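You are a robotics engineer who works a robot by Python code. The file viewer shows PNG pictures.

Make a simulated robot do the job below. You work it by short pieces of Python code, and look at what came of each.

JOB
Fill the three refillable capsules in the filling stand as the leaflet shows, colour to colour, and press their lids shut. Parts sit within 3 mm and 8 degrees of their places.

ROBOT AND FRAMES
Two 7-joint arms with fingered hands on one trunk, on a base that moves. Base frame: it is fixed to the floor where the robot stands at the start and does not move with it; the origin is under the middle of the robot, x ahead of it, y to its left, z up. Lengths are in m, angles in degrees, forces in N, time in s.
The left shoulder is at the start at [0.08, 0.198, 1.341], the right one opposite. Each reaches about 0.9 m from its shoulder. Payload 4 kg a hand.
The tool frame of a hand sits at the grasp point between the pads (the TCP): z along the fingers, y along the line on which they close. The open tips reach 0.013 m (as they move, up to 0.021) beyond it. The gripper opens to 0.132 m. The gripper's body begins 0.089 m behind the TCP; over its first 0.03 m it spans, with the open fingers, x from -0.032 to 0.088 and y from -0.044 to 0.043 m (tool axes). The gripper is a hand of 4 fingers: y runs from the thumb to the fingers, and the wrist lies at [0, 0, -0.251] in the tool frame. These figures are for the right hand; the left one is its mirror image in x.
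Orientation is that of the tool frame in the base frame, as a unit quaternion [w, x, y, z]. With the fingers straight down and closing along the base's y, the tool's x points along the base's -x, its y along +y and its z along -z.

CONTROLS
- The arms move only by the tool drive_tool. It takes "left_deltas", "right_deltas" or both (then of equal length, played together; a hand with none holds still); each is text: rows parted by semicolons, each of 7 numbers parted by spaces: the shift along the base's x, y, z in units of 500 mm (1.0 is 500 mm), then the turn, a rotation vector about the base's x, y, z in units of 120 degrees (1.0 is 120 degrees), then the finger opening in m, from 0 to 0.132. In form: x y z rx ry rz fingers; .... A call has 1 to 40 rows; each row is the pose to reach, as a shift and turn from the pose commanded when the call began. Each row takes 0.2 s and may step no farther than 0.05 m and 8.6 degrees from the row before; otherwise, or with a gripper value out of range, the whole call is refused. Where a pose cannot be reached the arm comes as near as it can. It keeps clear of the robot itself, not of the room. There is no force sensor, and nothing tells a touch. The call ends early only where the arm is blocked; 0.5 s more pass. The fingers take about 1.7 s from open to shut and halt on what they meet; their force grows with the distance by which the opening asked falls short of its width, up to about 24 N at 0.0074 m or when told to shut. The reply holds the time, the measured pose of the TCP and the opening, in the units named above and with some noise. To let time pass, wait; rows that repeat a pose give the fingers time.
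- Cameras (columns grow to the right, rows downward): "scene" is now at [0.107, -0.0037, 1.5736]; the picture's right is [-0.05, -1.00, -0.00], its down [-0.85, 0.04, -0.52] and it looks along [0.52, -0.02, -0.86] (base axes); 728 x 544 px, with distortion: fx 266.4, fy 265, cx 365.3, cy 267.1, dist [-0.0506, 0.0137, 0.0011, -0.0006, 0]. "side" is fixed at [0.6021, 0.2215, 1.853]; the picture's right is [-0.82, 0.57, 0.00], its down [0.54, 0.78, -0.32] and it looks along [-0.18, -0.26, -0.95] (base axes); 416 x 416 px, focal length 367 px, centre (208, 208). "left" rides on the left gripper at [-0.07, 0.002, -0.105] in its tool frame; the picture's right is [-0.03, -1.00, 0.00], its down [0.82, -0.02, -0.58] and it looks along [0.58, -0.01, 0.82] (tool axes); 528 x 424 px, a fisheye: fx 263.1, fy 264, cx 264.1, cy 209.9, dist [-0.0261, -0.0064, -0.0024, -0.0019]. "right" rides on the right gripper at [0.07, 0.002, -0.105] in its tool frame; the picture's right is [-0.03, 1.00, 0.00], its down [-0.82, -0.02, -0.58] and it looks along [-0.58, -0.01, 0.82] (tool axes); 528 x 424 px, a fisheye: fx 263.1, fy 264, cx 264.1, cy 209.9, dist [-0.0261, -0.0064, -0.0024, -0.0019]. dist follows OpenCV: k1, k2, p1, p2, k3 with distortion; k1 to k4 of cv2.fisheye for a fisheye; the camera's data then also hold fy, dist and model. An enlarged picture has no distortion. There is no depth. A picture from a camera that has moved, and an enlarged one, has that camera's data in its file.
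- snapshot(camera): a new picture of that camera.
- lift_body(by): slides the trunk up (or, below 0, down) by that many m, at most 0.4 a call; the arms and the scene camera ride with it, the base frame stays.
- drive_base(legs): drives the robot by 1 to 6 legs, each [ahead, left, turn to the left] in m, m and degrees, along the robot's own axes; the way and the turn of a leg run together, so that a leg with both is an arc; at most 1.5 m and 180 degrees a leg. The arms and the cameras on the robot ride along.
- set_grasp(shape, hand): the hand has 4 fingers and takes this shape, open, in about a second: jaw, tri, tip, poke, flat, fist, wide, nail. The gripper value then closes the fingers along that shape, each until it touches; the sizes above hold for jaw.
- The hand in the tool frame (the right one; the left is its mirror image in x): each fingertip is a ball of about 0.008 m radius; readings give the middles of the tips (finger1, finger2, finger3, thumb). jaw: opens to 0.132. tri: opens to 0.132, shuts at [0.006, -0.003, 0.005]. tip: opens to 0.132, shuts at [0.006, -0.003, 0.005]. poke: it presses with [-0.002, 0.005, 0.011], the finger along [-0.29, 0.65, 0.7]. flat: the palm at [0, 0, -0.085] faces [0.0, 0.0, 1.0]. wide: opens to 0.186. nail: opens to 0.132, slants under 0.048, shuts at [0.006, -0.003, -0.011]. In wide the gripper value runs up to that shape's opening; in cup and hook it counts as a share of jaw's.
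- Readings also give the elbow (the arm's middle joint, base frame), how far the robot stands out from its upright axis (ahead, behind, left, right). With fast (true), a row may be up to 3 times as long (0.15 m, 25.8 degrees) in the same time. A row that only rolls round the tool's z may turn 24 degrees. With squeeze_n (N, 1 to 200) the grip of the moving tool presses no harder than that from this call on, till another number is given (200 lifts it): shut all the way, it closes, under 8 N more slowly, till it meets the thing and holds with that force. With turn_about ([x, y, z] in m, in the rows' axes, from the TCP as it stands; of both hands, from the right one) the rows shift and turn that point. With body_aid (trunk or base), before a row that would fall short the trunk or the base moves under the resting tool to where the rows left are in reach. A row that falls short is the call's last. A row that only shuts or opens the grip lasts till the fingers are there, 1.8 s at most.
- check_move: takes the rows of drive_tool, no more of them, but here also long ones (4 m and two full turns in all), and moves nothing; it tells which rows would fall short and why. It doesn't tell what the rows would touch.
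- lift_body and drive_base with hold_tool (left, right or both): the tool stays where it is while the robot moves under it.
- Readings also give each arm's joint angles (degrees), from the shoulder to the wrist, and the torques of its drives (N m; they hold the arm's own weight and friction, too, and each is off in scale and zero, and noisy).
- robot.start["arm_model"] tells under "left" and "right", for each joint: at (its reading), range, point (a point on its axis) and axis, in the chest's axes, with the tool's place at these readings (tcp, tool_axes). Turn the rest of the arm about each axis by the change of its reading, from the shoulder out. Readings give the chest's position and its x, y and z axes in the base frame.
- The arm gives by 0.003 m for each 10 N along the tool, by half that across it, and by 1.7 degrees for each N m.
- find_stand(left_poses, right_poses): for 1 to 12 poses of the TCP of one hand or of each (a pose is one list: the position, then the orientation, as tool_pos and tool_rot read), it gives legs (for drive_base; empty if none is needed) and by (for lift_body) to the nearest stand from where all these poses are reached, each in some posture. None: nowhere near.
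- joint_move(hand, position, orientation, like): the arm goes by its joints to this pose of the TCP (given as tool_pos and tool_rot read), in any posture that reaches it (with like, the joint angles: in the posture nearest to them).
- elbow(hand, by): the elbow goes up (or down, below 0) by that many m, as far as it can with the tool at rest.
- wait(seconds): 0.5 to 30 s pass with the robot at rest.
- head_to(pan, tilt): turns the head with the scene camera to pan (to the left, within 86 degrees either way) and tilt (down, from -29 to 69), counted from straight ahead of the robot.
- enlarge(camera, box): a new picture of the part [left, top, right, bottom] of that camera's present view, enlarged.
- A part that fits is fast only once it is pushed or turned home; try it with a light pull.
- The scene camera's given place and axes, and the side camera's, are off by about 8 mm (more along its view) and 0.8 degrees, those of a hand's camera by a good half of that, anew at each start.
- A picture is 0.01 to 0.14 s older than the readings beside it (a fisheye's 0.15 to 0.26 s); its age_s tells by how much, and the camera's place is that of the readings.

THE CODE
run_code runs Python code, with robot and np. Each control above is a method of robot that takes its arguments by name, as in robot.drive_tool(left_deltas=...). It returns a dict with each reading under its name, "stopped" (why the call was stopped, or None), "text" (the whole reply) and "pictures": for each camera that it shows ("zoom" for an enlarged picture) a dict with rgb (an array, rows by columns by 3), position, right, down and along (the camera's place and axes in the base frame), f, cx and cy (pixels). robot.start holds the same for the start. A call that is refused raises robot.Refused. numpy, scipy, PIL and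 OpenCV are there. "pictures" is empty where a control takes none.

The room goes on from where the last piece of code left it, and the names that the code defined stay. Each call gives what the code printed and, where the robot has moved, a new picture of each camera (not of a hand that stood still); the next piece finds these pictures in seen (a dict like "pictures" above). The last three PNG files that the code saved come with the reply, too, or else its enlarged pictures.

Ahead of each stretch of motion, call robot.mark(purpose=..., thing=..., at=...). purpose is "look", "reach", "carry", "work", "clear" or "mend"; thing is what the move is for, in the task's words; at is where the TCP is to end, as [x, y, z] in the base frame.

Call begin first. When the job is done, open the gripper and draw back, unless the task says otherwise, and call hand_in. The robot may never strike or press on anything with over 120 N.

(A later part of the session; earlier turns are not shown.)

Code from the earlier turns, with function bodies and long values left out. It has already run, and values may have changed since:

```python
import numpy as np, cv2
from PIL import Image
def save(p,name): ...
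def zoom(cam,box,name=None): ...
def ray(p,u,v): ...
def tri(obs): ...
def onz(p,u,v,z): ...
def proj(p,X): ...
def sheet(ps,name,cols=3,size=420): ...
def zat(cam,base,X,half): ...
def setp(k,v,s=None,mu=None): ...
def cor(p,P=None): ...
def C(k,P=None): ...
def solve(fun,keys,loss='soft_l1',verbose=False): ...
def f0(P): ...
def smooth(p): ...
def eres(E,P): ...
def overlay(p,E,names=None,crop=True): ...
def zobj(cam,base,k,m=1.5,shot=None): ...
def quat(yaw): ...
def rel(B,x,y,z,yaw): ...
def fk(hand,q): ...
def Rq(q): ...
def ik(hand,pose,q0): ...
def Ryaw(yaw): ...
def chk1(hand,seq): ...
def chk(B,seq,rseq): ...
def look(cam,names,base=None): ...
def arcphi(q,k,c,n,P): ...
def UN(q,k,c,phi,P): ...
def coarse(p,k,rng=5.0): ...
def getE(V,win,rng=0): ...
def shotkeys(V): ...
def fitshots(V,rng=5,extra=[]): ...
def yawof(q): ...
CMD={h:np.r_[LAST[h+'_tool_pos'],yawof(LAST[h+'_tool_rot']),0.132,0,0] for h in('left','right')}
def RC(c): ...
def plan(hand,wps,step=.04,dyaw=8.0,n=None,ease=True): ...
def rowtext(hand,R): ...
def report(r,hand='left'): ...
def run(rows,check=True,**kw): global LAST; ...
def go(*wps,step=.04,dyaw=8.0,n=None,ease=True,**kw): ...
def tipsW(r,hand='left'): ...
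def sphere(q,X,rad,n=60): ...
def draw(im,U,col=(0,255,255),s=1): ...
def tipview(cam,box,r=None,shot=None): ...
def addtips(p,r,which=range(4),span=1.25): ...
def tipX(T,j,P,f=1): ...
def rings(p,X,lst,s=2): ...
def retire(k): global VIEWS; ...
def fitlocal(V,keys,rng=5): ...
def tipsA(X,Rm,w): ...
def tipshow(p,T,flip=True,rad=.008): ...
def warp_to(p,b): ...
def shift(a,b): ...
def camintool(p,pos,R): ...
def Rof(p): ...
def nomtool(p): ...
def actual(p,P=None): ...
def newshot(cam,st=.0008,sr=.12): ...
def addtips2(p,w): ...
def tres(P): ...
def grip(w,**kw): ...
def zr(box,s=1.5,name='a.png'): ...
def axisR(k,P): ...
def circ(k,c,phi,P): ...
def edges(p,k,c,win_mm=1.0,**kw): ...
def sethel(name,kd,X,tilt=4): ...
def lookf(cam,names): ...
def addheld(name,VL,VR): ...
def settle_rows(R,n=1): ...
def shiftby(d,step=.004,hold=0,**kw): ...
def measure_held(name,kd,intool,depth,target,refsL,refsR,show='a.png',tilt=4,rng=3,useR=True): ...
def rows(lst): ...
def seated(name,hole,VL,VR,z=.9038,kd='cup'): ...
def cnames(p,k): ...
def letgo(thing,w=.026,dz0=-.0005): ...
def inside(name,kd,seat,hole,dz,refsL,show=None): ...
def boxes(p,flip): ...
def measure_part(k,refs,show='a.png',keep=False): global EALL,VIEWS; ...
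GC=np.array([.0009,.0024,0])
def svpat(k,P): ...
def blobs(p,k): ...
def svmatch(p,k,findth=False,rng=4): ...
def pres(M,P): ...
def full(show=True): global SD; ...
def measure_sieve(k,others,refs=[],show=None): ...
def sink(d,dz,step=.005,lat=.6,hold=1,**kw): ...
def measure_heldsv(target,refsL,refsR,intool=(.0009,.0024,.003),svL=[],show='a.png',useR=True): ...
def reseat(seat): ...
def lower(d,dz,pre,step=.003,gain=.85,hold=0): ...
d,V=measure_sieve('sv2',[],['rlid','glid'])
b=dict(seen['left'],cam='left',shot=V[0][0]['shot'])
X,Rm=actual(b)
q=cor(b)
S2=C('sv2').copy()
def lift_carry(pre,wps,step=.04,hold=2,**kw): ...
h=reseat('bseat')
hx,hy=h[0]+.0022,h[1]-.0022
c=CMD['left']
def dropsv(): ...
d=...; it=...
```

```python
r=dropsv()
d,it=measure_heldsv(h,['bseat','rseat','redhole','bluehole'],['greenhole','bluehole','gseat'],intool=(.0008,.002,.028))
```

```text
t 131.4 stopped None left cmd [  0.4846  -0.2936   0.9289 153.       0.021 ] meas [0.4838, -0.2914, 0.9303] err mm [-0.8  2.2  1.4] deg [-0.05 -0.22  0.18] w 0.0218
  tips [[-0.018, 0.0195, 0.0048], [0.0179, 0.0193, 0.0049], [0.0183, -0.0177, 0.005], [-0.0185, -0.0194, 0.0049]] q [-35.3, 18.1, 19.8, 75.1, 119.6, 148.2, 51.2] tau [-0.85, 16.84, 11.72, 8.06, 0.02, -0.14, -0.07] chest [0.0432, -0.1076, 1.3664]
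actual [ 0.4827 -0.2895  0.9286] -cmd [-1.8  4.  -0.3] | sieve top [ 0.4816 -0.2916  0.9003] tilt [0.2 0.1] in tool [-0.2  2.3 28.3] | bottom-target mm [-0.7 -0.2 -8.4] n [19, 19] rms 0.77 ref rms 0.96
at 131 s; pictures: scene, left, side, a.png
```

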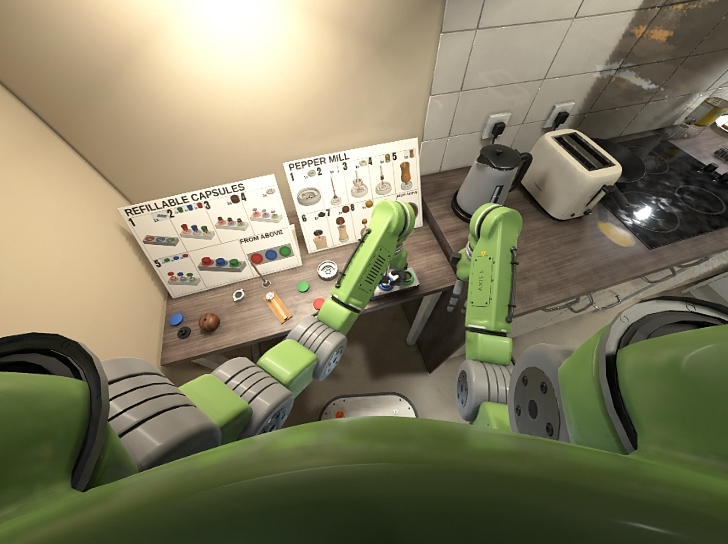

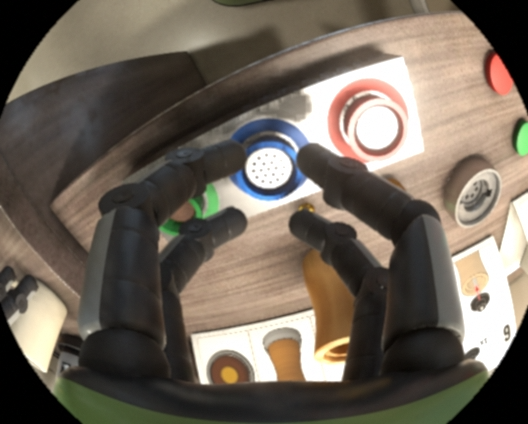

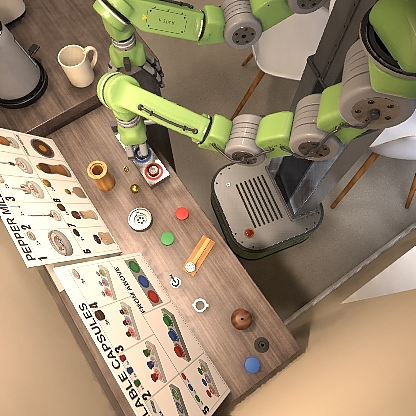

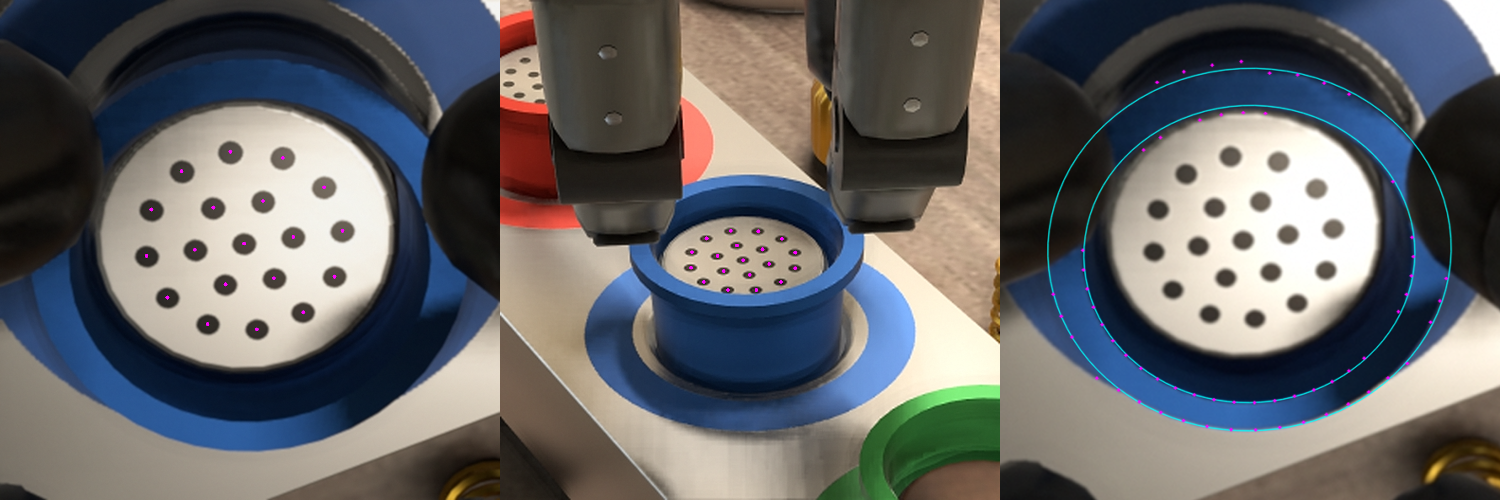

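```python
b=C('sv1'); robot.mark(purpose='reach',thing='sieve',at=[float(b[0]),float(b[1]),.884])
u1=np.array([np.cos(np.radians(11.5)),np.sin(np.radians(11.5))]); t=b[:2]-.012*u1+[.0012,-.0016]
r=run({'left':settle_rows(plan('left',[(.487,-.255,.942,149,.019),(.497,-.06,.938,118,.019,.3,-1.5),(.515,.04,.922,103,.019,.6,-2.94),(t[0]-.008,t[1]-.003,.909,101.5),(t[0],t[1],.904,101.5)],step=.04),2)})
d,V=measure_sieve('sv1',[],['rlid','glid'])
pS=zoom('left',[340,130,528,424]); pS.update(cam='left',shot=V[0][0]['shot']); q=cor(pS); im=cv2.resize(pS['rgb'],None,fx=2,fy=2,interpolation=cv2.INTER_CUBIC)
draw(im,proj(q,[[.6051,.0726,.8654],[.6048,.0722,.94],[.6047,.072,.96]]),s=2); Image.fromarray(im).save('a.png')
ph=zoom('scene',[235,235,315,325]); ps=zoom('side',[140,230,220,310]); sheet([ph,ps],'b.png',2,700)
```

```text
t 134.9 stopped None left cmd [  0.5391   0.059    0.904  101.5      0.019 ] meas [0.5398, 0.0607, 0.9032] err mm [ 0.7  1.7 -0.8] deg [-0.07  0.14  0.03] w 0.0196
  tips [[-0.0176, 0.0174, 0.0051], [0.018, 0.0175, 0.005], [0.0182, -0.0166, 0.0041], [-0.0183, -0.0175, 0.0054]] q [11.4, -17.8, 48.3, 80.7, 126.3, 138.8, -40.1] tau [-1.31, 11.03, 11.45, 8.2, 0.08, -0.24, 0.05] chest [0.0442, -0.1059, 1.3669]
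actual [0.5414 0.0625 0.9068] -cmd [2.3 3.5 2.8] axis [ 0.048   0.0051 -0.9988] | sieve top - grasp centre mm [ 10.4   1.9 -26.1] n [13] rms 0.63
at 135 s; pictures: scene, left, side, a.png, b.png
```

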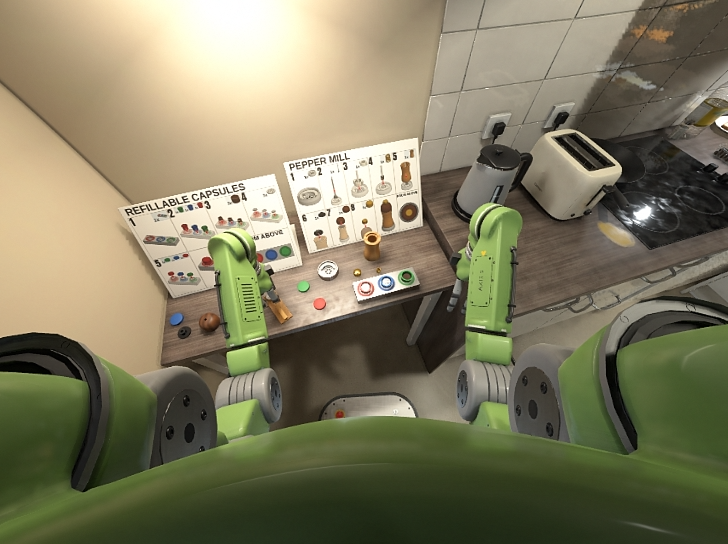

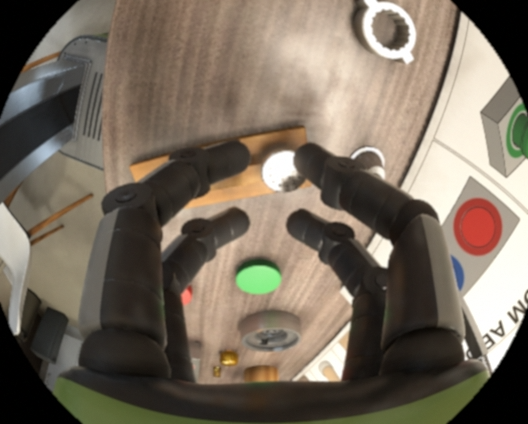

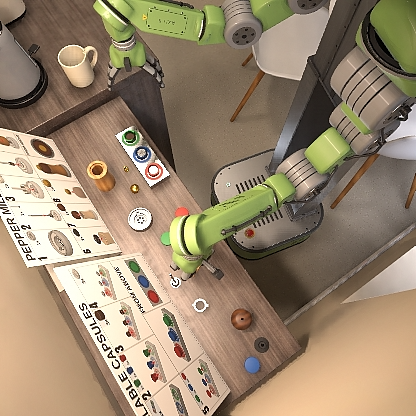

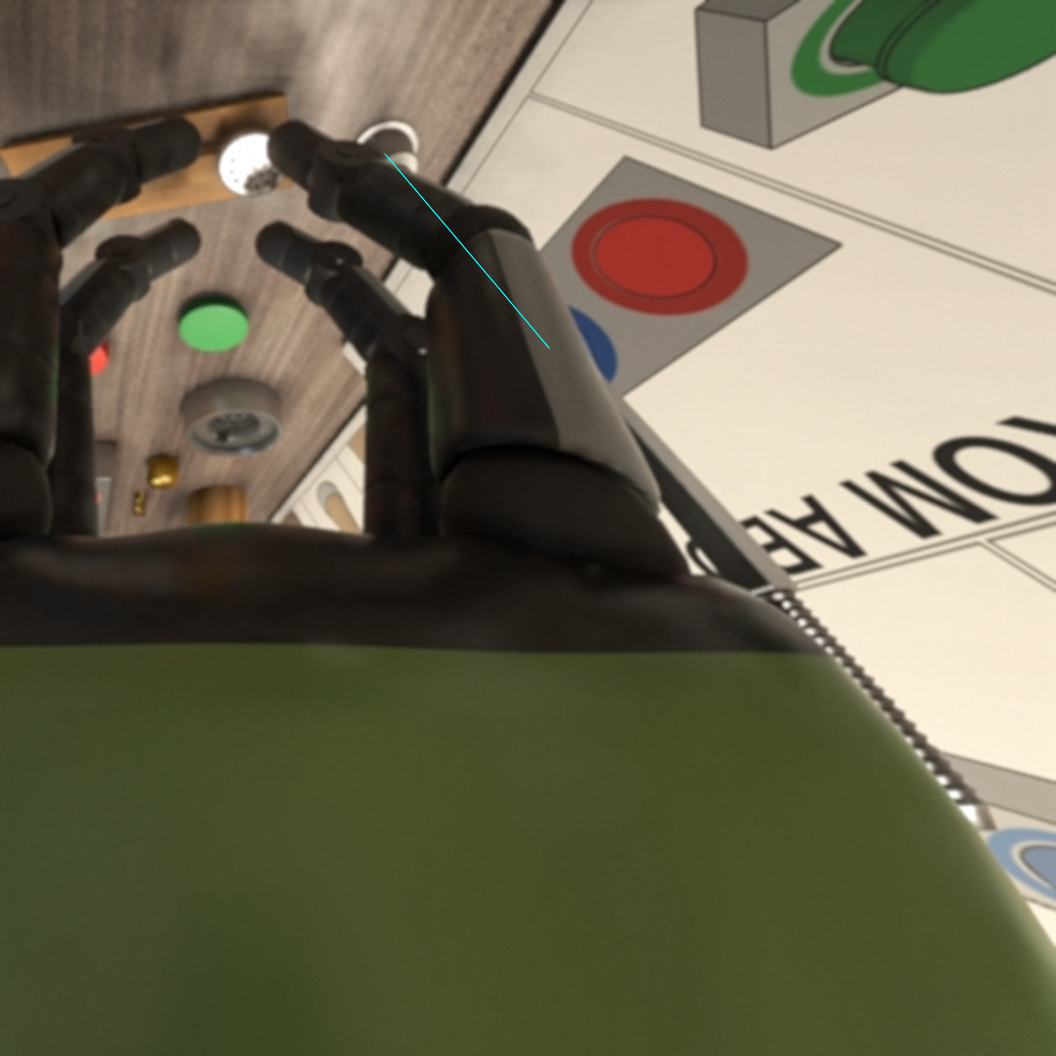

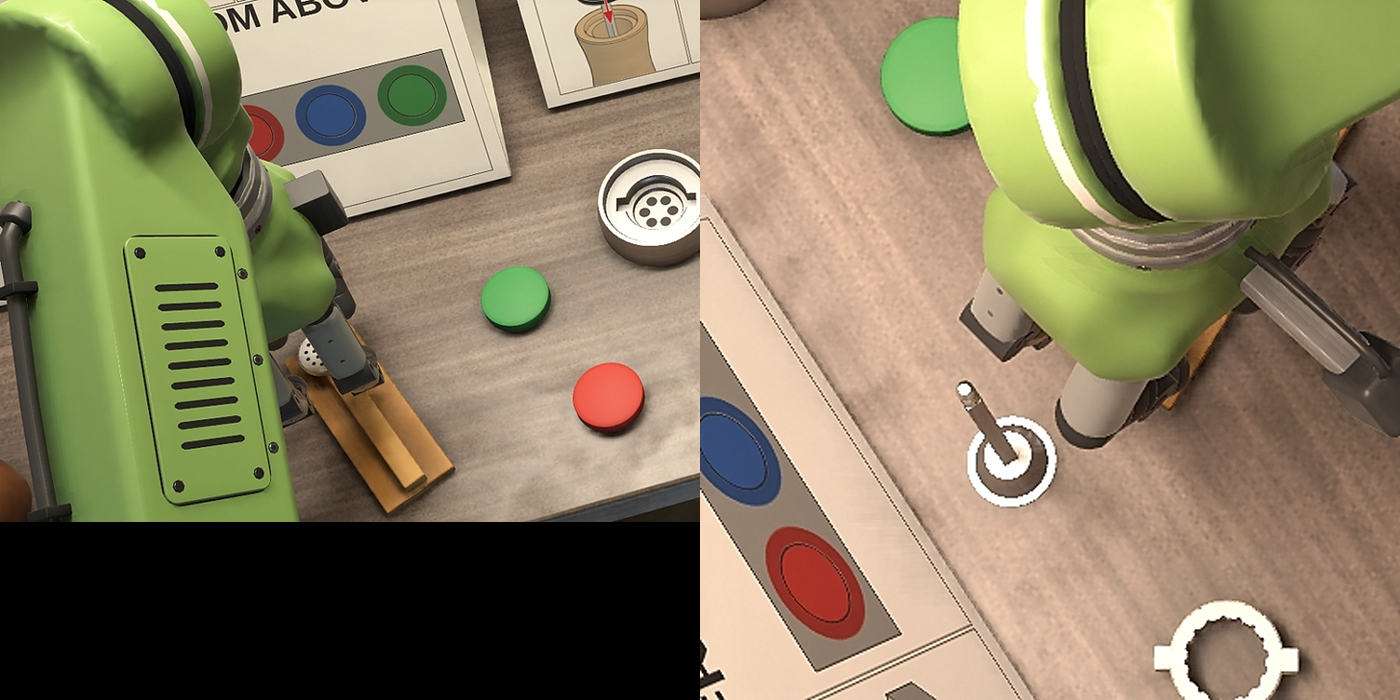

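```python
c=CMD['left']; x,y=c[0]+.0082,c[1]+.0014
r=run({'left':settle_rows(plan('left',[(x,y,c[2]-.005),(x,y,c[2]+d[2]+.004)],step=.003),1)})
d,V=measure_sieve('sv1',[],['rlid','glid'])
p=zoom('left',[200,120,340,260]); ps=zoom('side',[145,240,215,310]); sheet([p,ps,zr([300,350,344,382],name=None)],'b.png',3,520)
```

```text
t 137.5 stopped None left cmd [  0.5473   0.0604   0.8819 101.5      0.019 ] meas [0.5467, 0.0616, 0.8835] err mm [-0.6  1.2  1.6] deg [-0.17  0.22  0.1 ] w 0.0196
  tips [[-0.0176, 0.0174, 0.0051], [0.018, 0.0175, 0.005], [0.0182, -0.0166, 0.0041], [-0.0183, -0.0175, 0.0054]] q [11.8, -15.1, 43.6, 79.7, 130.1, 133.4, -36.7] tau [-1.43, 10.3, 11.11, 8.5, 0.1, -0.33, 0.02] chest [0.0445, -0.1059, 1.3669]
actual [0.5488 0.0641 0.8851] -cmd [1.5 3.7 3.3] axis [ 0.0479  0.0056 -0.9988] | sieve top - grasp centre mm [ 3.   0.2 -4.5] n [19] rms 0.23
at 138 s; pictures: scene, left, side, b.png
```

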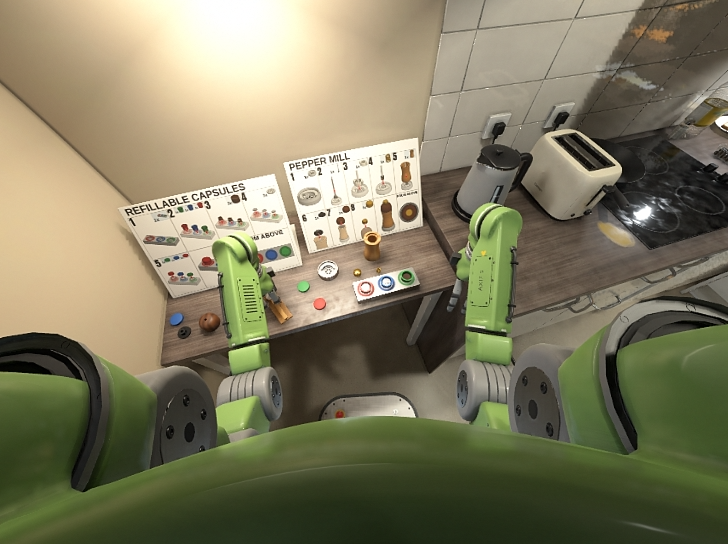

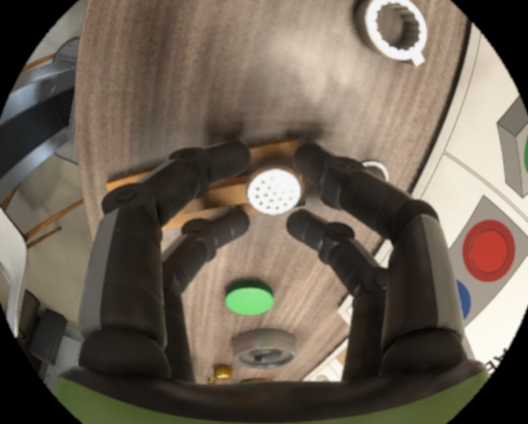

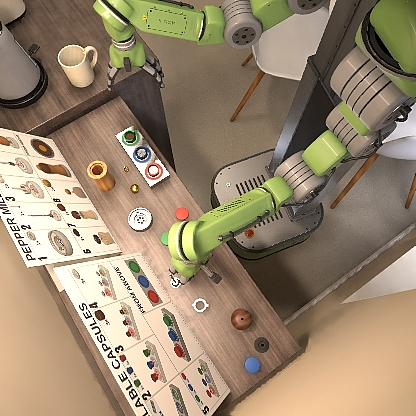

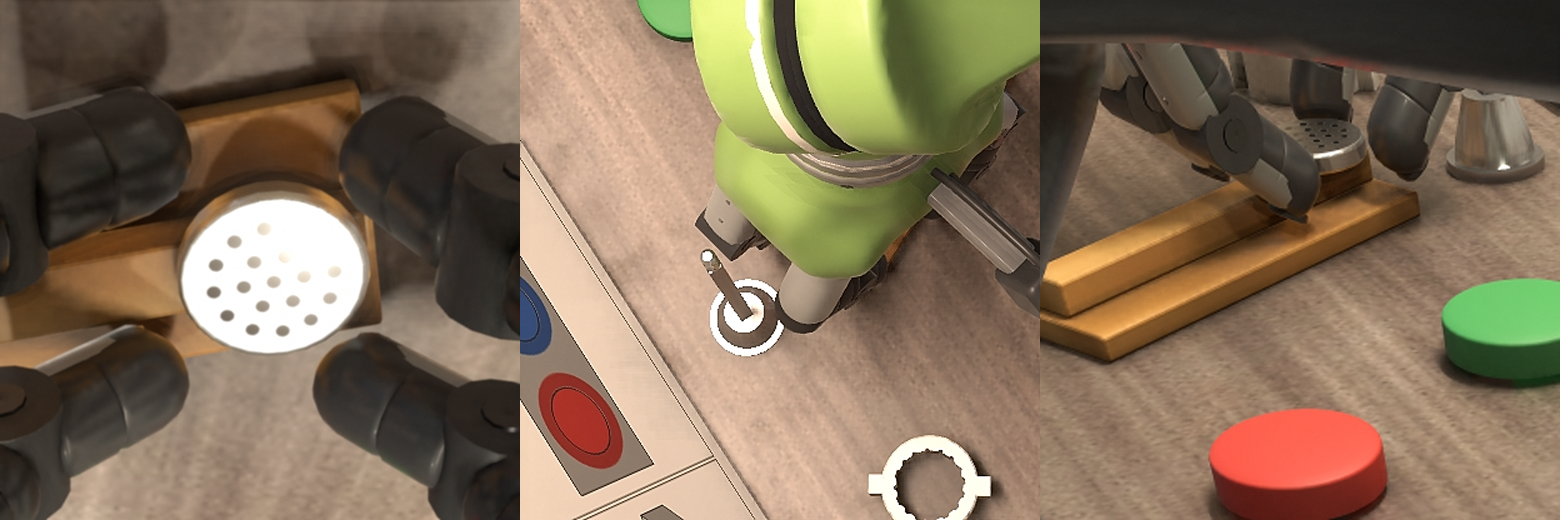

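```python
r=run({'left':rows([(.001,.0001,-.0011,.019),(.001,.0001,-.0011,.015),(.001,.0001,-.0011,0)])},check=False,squeeze_n=6)
S1=C('sv1').copy(); d,it=measure_heldsv(S1,['glid'],[],show='a.png')
```

```text
t 139.2 stopped None left cmd [  0.5483   0.0605   0.8808 101.5      0.    ] meas [0.5471, 0.0619, 0.8822] err mm [-1.2  1.4  1.4] deg [-0.17  0.22  0.1 ] w 0.0
  tips [[-0.0178, 0.0064, 0.0043], [0.0177, 0.0056, 0.0064], [0.0176, -0.0058, 0.0055], [-0.0191, -0.0056, 0.0061]] q [11.9, -14.7, 43.3, 79.5, 130.4, 133.1, -36.5] tau [-1.22, 11.03, 11.09, 8.45, 0.14, -0.28, 0.02] chest [0.0444, -0.1059, 1.3669]
actual [0.5495 0.0634 0.8833] -cmd [1.3 3.  2.5] | sieve top [0.5481 0.0621 0.8799] tilt [ 0.1 -0.3] in tool [1.  1.8 3.3] | bottom-target mm [-1.5 -0.8 -5.6] n [19] rms 0.28 ref rms 0.18
at 139 s; pictures: scene, left, side, a.png
```

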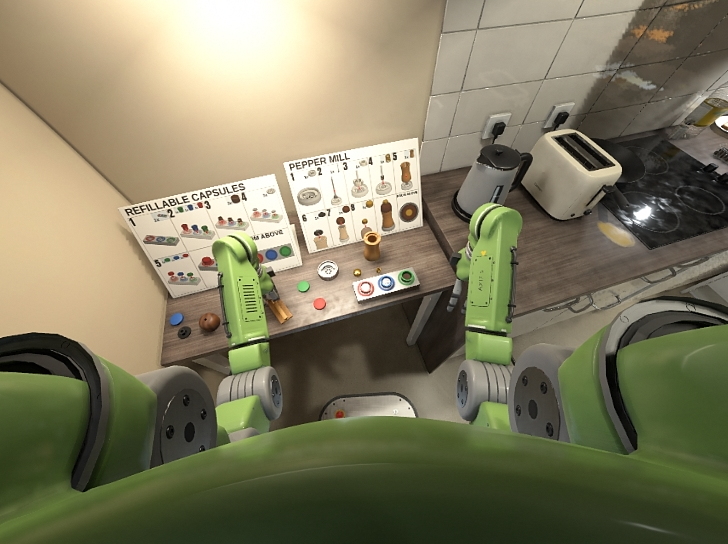

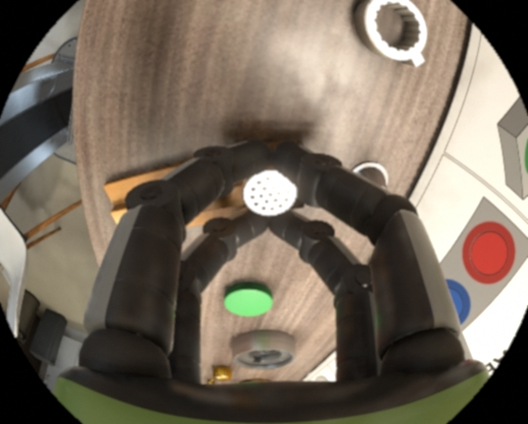

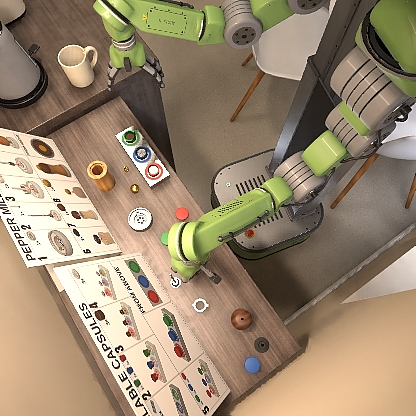

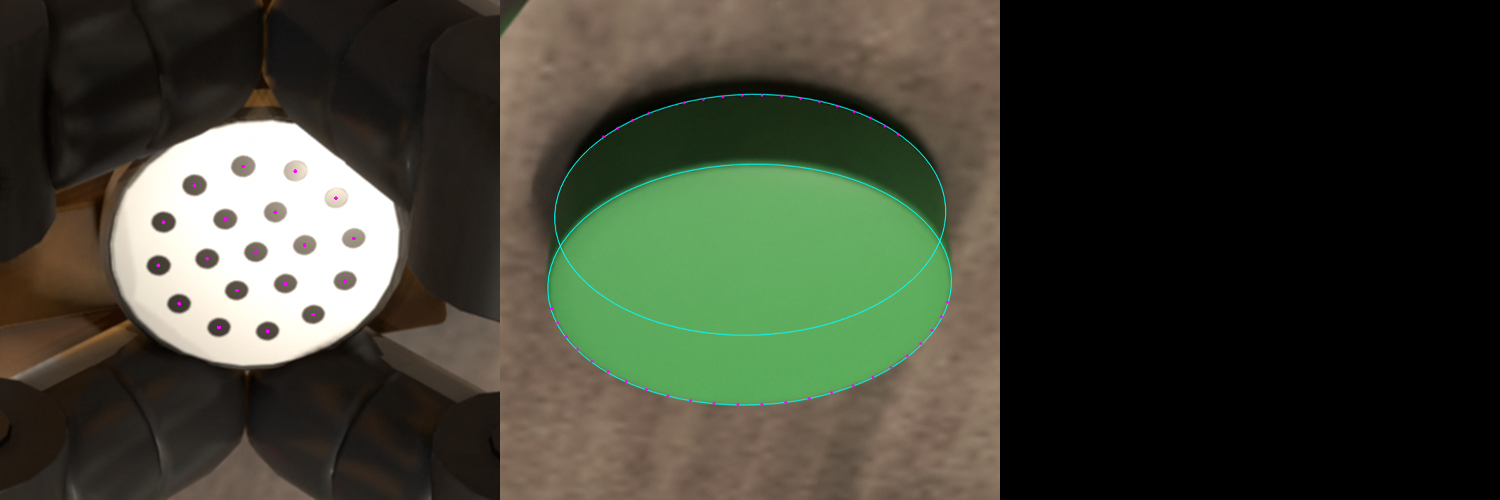

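```python
h=reseat('gseat'); hx,hy=h[0]+.0025,h[1]-.0018; c=CMD['left']
def tl(yaw): 
    a=np.radians(yaw-101.5); return (.6*np.cos(a)+2.94*np.sin(a),.6*np.sin(a)-2.94*np.cos(a))
robot.mark(purpose='carry',thing='sieve',at=[float(h[0]),float(h[1]),.92])
r=lift_carry([(0,0,.002,0),(-.001,0,.006,0),(-.004,-.001,.012,0),(-.01,-.002,.019,0)],[(c[0]-.03,c[1]-.012,.918,101.5),(.50,-.05,.94,113,0,*tl(113)),(.488,-.22,.945,134,0,*tl(134)),(hx,hy+.012,.938,147,0,*tl(147)),(hx,hy,.9215,148,0,*tl(148))])
d,it=measure_heldsv(h,['bseat','rseat','bluehole','greenhole'],['greenhole','redhole','rseat'],intool=(.0008,.0015,.0025))
```

```text
gseat moved [-0.1 -0.1  0. ] [48, 48]
t 144.0 stopped None left cmd [  0.4849  -0.36     0.9215 148.       0.    ] meas [0.4849, -0.3626, 0.9227] err mm [-0.  -2.6  1.2] deg [-0.12  0.05  0.17] w 0.0
  tips [[-0.0183, 0.0051, 0.0058], [0.0177, 0.0056, 0.0064], [0.0177, -0.0046, 0.0051], [-0.0191, -0.0056, 0.0061]] q [-41.5, 34.3, 8.3, 62.9, 126.5, 135.5, 61.1] tau [-1.11, 19.81, 12.54, 8.59, 0.02, -0.16, -0.02] chest [0.0426, -0.1082, 1.3668]
actual [ 0.4823 -0.3597  0.9244] -cmd [-2.6  0.3  2.9] | sieve top [ 0.4826 -0.3615  0.921 ] tilt [-0.  -0.1] in tool [1.2 1.4 3.4] | bottom-target mm [ 0.2 -3.2 12.2] n [18, 16] rms 0.97 ref rms 0.76
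at 144 s; pictures: scene, left, side, a.png
```

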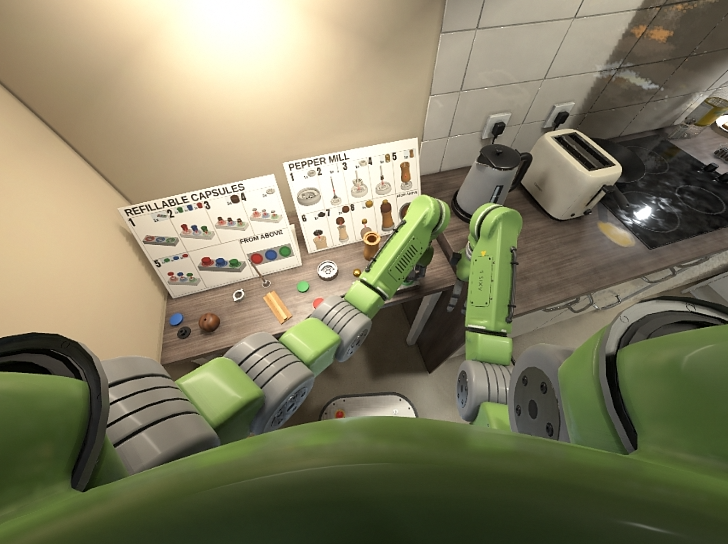

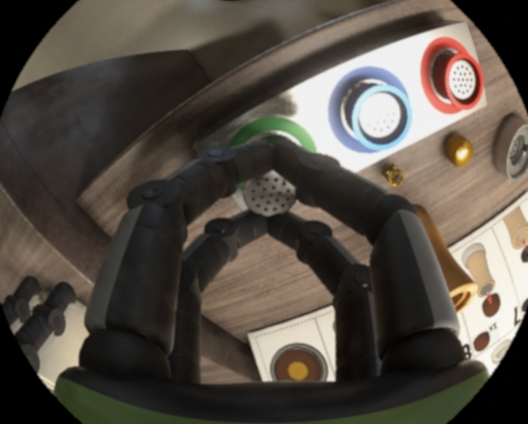

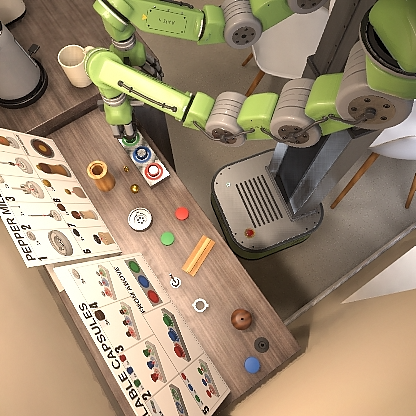

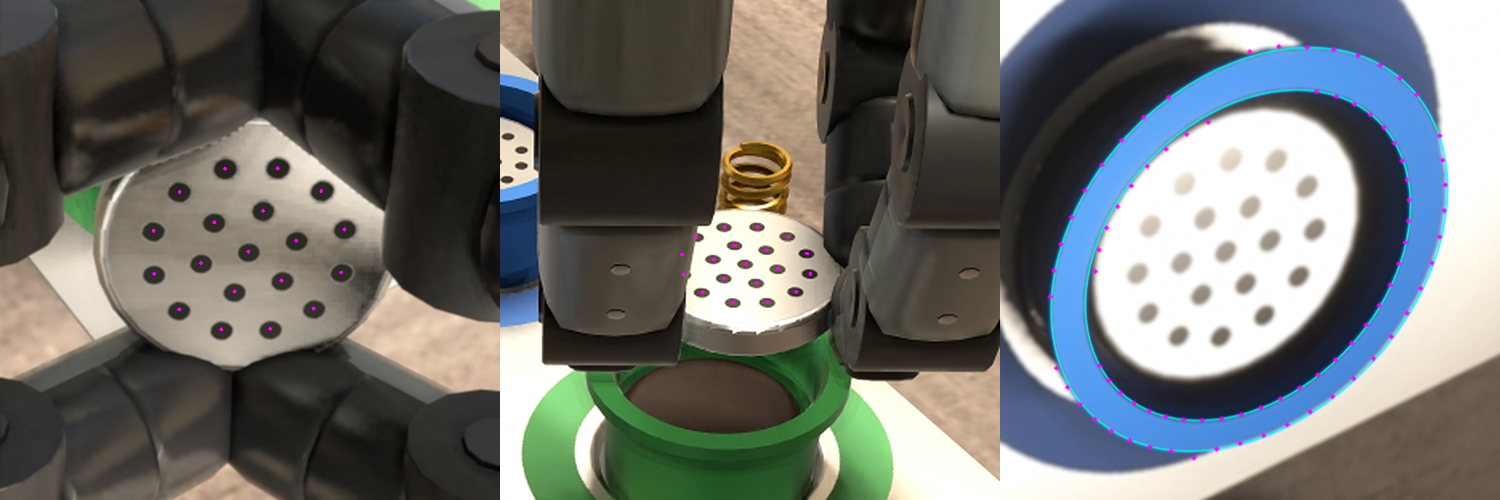

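```python
r=lower([0,-.0027],.0045,.002,step=.002,gain=1,hold=1)
d,it=measure_heldsv(h,['bseat','rseat','bluehole','greenhole'],['greenhole','redhole','rseat'],intool=it,show=None)
if np.hypot(d[0]-.0002,d[1]-.0003)<.001:
    r=dropsv()
    d,it=measure_heldsv(h,['gseat','bseat','rseat','bluehole'],['greenhole','redhole','rseat'],intool=(.0008,.002,.028))
else: a=zr([195,245,290,330],name='a.png')
```

```text
t 145.3 stopped None left cmd [  0.4849  -0.3573   0.917  148.       0.    ] meas [0.486, -0.3571, 0.9173] err mm [1.1 0.2 0.3] deg [-0.09  0.17  0.06] w 0.0
  tips [[-0.0183, 0.0051, 0.0058], [0.0177, 0.0056, 0.0064], [0.0177, -0.0046, 0.0051], [-0.0191, -0.0056, 0.0061]] q [-41.1, 33.3, 8.4, 63.7, 126.8, 135.1, 61.0] tau [-1.0, 20.02, 12.18, 8.02, 0.04, -0.12, -0.02] chest [0.0427, -0.1083, 1.3668]
actual [ 0.4831 -0.3538  0.9196] -cmd [-1.8  3.6  2.6] | sieve top [ 0.4835 -0.3555  0.9165] tilt [-0.2 -0.3] in tool [1.2 1.4 3.1] | bottom-target mm [1.1 2.8 7.7] n [18, 16] rms 0.44 ref rms 0.82
at 145 s; pictures: scene, left, side, a.png
```

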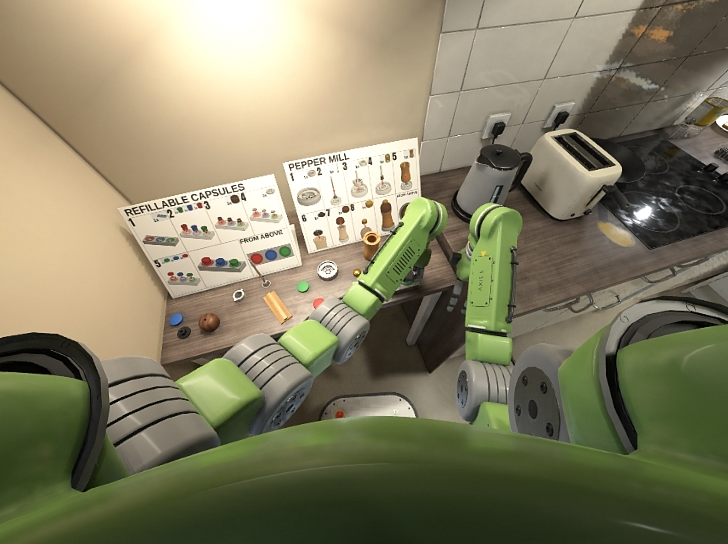

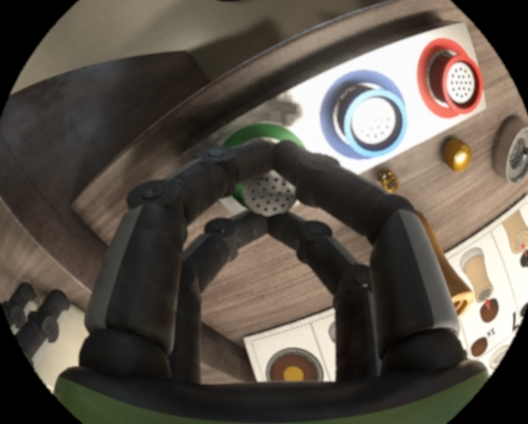

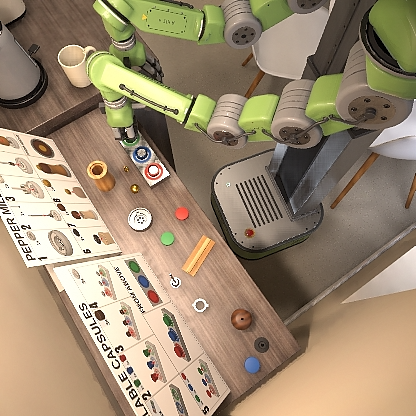

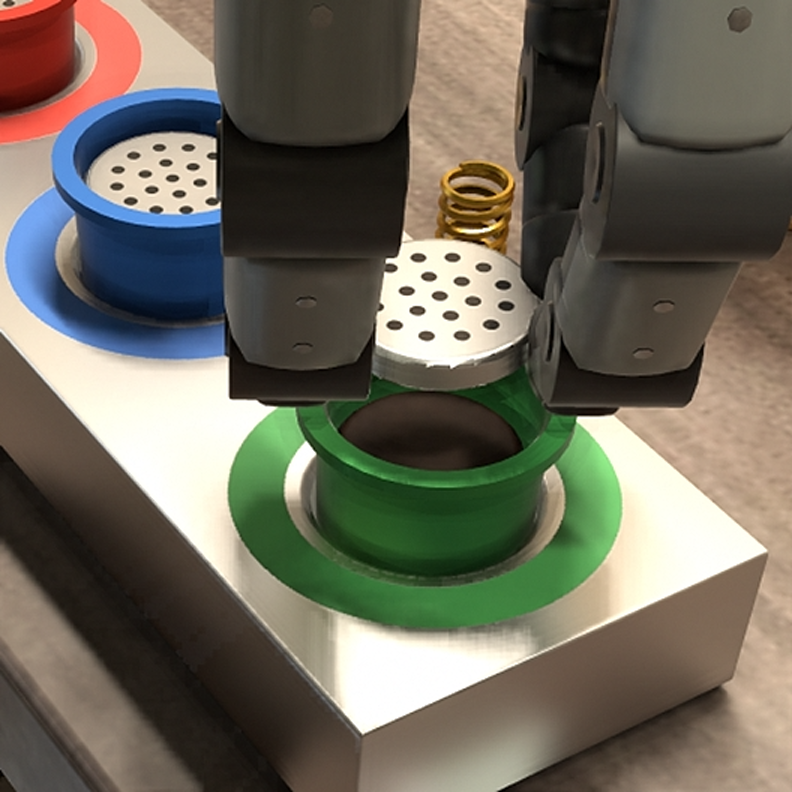

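```python
r=run({'left':rows([(-.0002,-.0006,0,0),(-.0004,-.0012,0,0),(-.0005,-.0017,0,0),(-.0005,-.0017,0,0)])},check=False)
d,it=measure_heldsv(h,['bseat','rseat','bluehole','greenhole'],['greenhole','redhole','rseat'],intool=it,show=None)
if np.hypot(d[0]-.0002,d[1]-.0003)<.001:
    r=dropsv()
    d,it=measure_heldsv(h,['gseat','bseat','rseat','bluehole'],['greenhole','redhole','rseat'],intool=(.0008,.002,.028))
else: a=zr([195,245,290,330],name='a.png')
```

```text
t 146.2 stopped None left cmd [  0.4844  -0.359    0.917  148.       0.    ] meas [0.4843, -0.3573, 0.9191] err mm [-0.1  1.7  2.1] deg [-0.12  0.05  0.17] w 0.0
  tips [[-0.0183, 0.0051, 0.0058], [0.0177, 0.0056, 0.0064], [0.0177, -0.0046, 0.0051], [-0.0191, -0.0056, 0.0061]] q [-41.3, 33.2, 8.4, 63.7, 126.7, 135.2, 61.2] tau [-1.0, 19.82, 12.3, 8.26, 0.06, -0.19, -0.04] chest [0.0426, -0.1082, 1.3668]
actual [ 0.4819 -0.3543  0.9193] -cmd [-2.5  4.8  2.3] | sieve top [ 0.4822 -0.356   0.916 ] tilt [-0.1 -0.3] in tool [1.1 1.4 3.2] | bottom-target mm [-0.1  2.3  7.3] n [19, 16] rms 0.58 ref rms 0.82
at 146 s; pictures: scene, side, a.png
```

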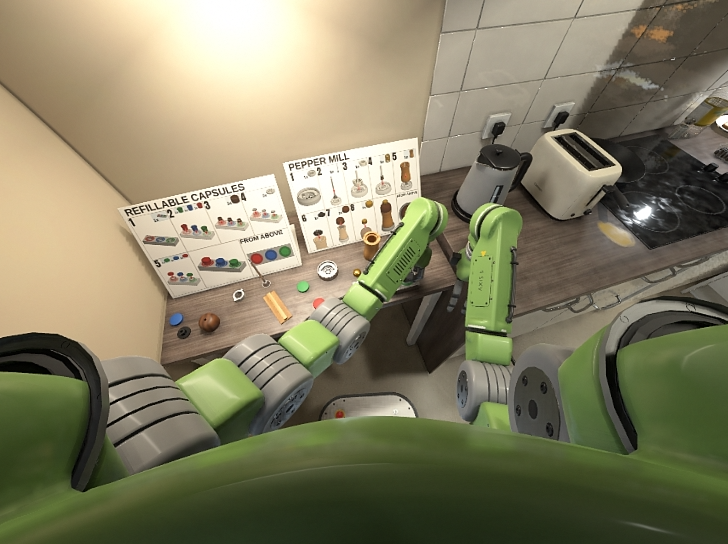

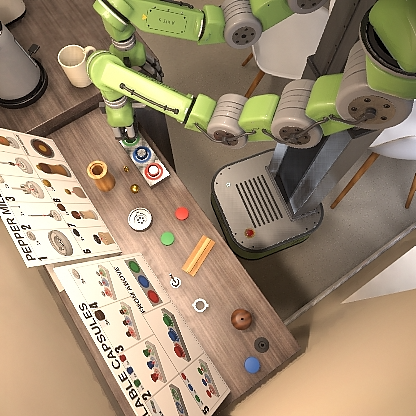

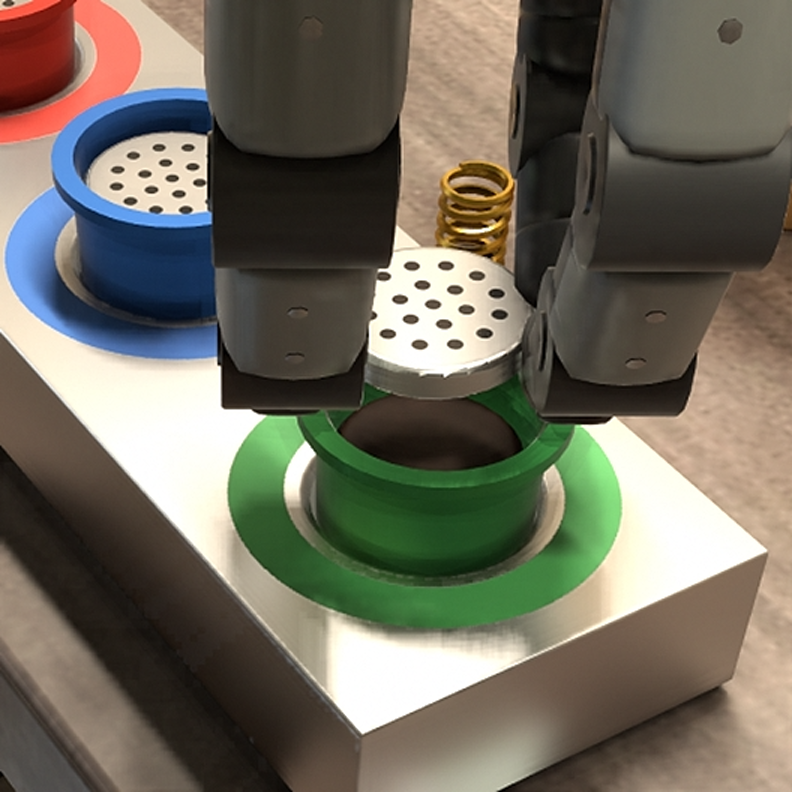

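```python
r=run({'left':rows([(0,-.0007,.0002,0),(0,-.0014,.0004,0),(0,-.0014,.0004,0),(0,-.0014,.0004,0)])},check=False)
d,it=measure_heldsv(h,['bseat','rseat','bluehole','greenhole'],['greenhole','redhole','rseat'],intool=it,show=None)
if np.hypot(d[0]-.0002,d[1]-.0003)<.0012:
    r=dropsv()
    d,it=measure_heldsv(h,['gseat','bseat','rseat','bluehole'],['greenhole','redhole','rseat'],intool=(.0008,.002,.028))
else: a=zr([195,245,290,330],name='a.png')
```

```text
t 147.1 stopped None left cmd [  0.4844  -0.3604   0.9174 148.       0.    ] meas [0.485, -0.3603, 0.9201] err mm [0.6 0.1 2.7] deg [0.02 0.13 0.18] w 0.0
  tips [[-0.0183, 0.0051, 0.0058], [0.0177, 0.0056, 0.0064], [0.0177, -0.0046, 0.0051], [-0.0191, -0.0056, 0.0061]] q [-41.4, 33.9, 8.1, 63.2, 127.0, 134.8, 61.6] tau [-1.35, 20.48, 12.19, 8.06, 0.05, -0.23, 0.08] chest [0.0426, -0.1082, 1.3668]
actual [ 0.4822 -0.356   0.9204] -cmd [-2.2  4.4  3. ] | sieve top [ 0.4826 -0.3577  0.9171] tilt [-0.  -0.2] in tool [1.2 1.4 3.3] | bottom-target mm [0.2 0.5 8.3] n [19, 16] rms 0.75 ref rms 0.77
t 149.1 stopped None left cmd [  0.4844  -0.3604   0.9294 148.       0.021 ] meas [0.4827, -0.3589, 0.9312] err mm [-1.7  1.5  1.8] deg [-0.12  0.06  0.06] w 0.0212
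  tips [[-0.0182, 0.0184, 0.0061], [0.0185, 0.0193, 0.0048], [0.0182, -0.0187, 0.0046], [-0.0189, -0.0185, 0.0049]] q [-41.3, 33.5, 9.8, 63.6, 124.7, 138.0, 59.1] tau [-1.22, 19.98, 12.22, 8.05, 0.01, -0.11, -0.01] chest [0.0426, -0.1082, 1.3668]
actual [ 0.4824 -0.3567  0.9305] -cmd [-2.   3.8  1.1] | sieve top [ 0.4831 -0.3576  0.9002] tilt [-0.1  0. ] in tool [ 1.   1.8 30.2] | bottom-target mm [ 0.7  0.6 -8.5] n [17, 17] rms 0.46 ref rms 0.8
at 149 s; pictures: scene, left, side, a.png
```

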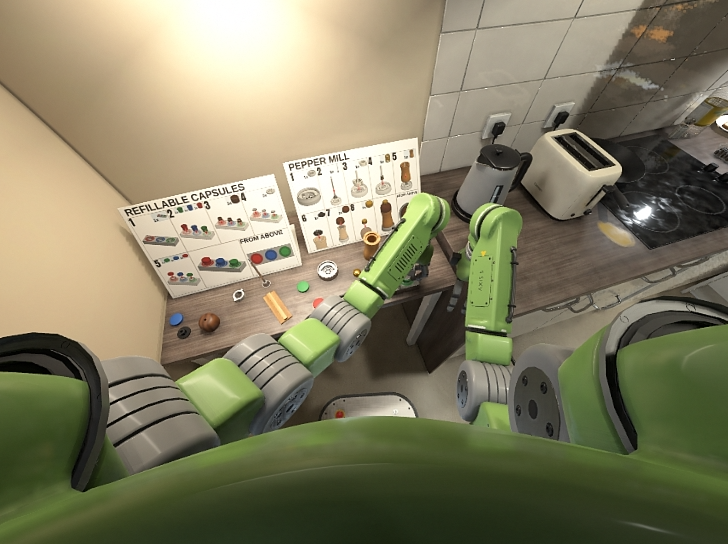

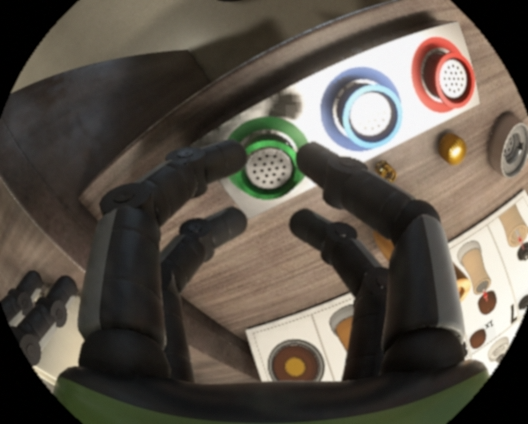

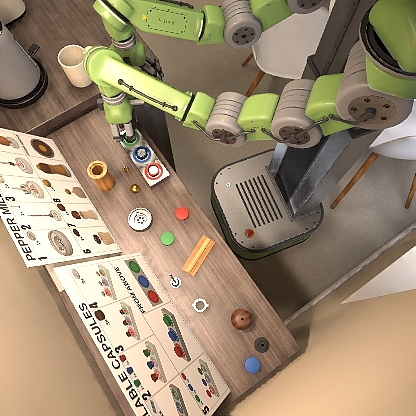

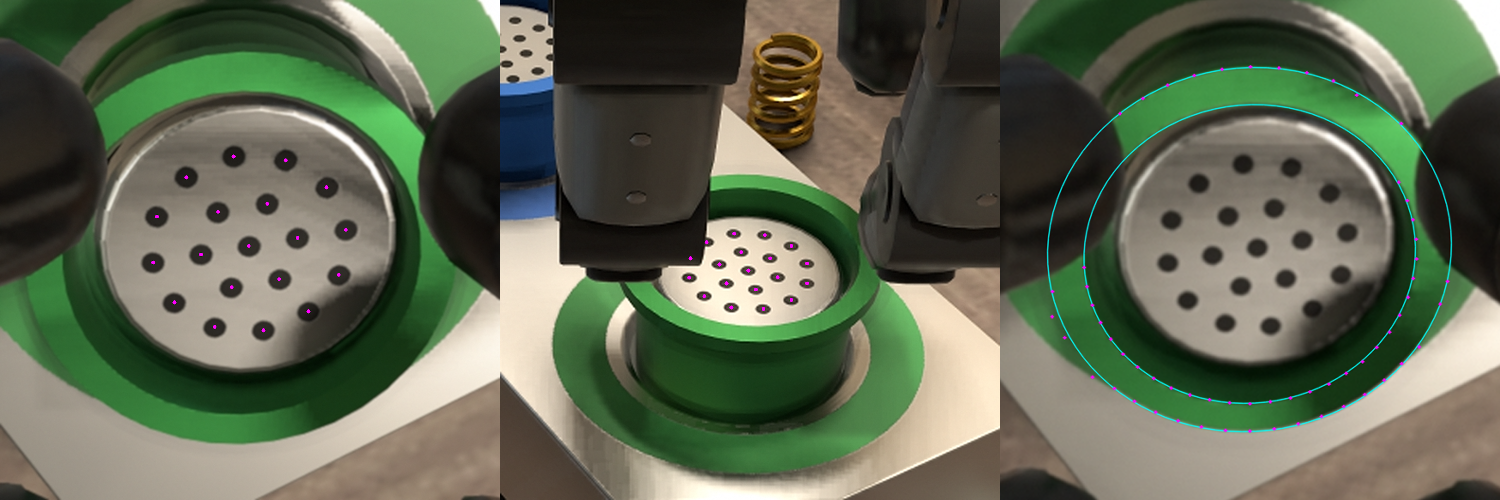

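```python
b=C('rlid'); robot.mark(purpose='reach',thing='red lid',at=[float(b[0]),float(b[1]),.876])
r=run({'left':settle_rows(plan('left',[(.485,-.325,.944,150,.03,2,-1.2),(.486,-.17,.942,156,.04,0,0),(b[0]+.001,b[1]-.014,.922,158),(b[0]+.0015,b[1]-.002,.899,158)],step=.04),1)})
d,V=measure_part('rlid',['glid'])
```

```text
t 151.9 stopped None left cmd [  0.4855  -0.0808   0.899  158.       0.04  ] meas [0.4823, -0.0769, 0.8992] err mm [-3.2  3.9  0.2] deg [ 0.16  0.2  -0.01] w 0.0392
  tips [[-0.0181, 0.0284, 0.0049], [0.0177, 0.0284, 0.0054], [0.0178, -0.0273, 0.0062], [-0.0186, -0.0283, 0.0058]] q [-11.5, -11.1, 30.7, 95.3, 114.7, 154.1, 27.3] tau [-1.66, 10.42, 10.1, 8.29, 0.08, -0.17, 0.01] chest [0.0422, -0.1066, 1.367]
actual [ 0.4822 -0.0747  0.901 ] -cmd [-3.3  6.1  2. ] axis [-0.0026  0.0035 -1.    ] | part top - grasp centre mm [  1.9  -1.6 -28.5] map [ 0.484  -0.0788  0.8725] seen [ 0.484  -0.0788  0.8725] rms 0.31
at 152 s; pictures: scene, left, side, a.png
```

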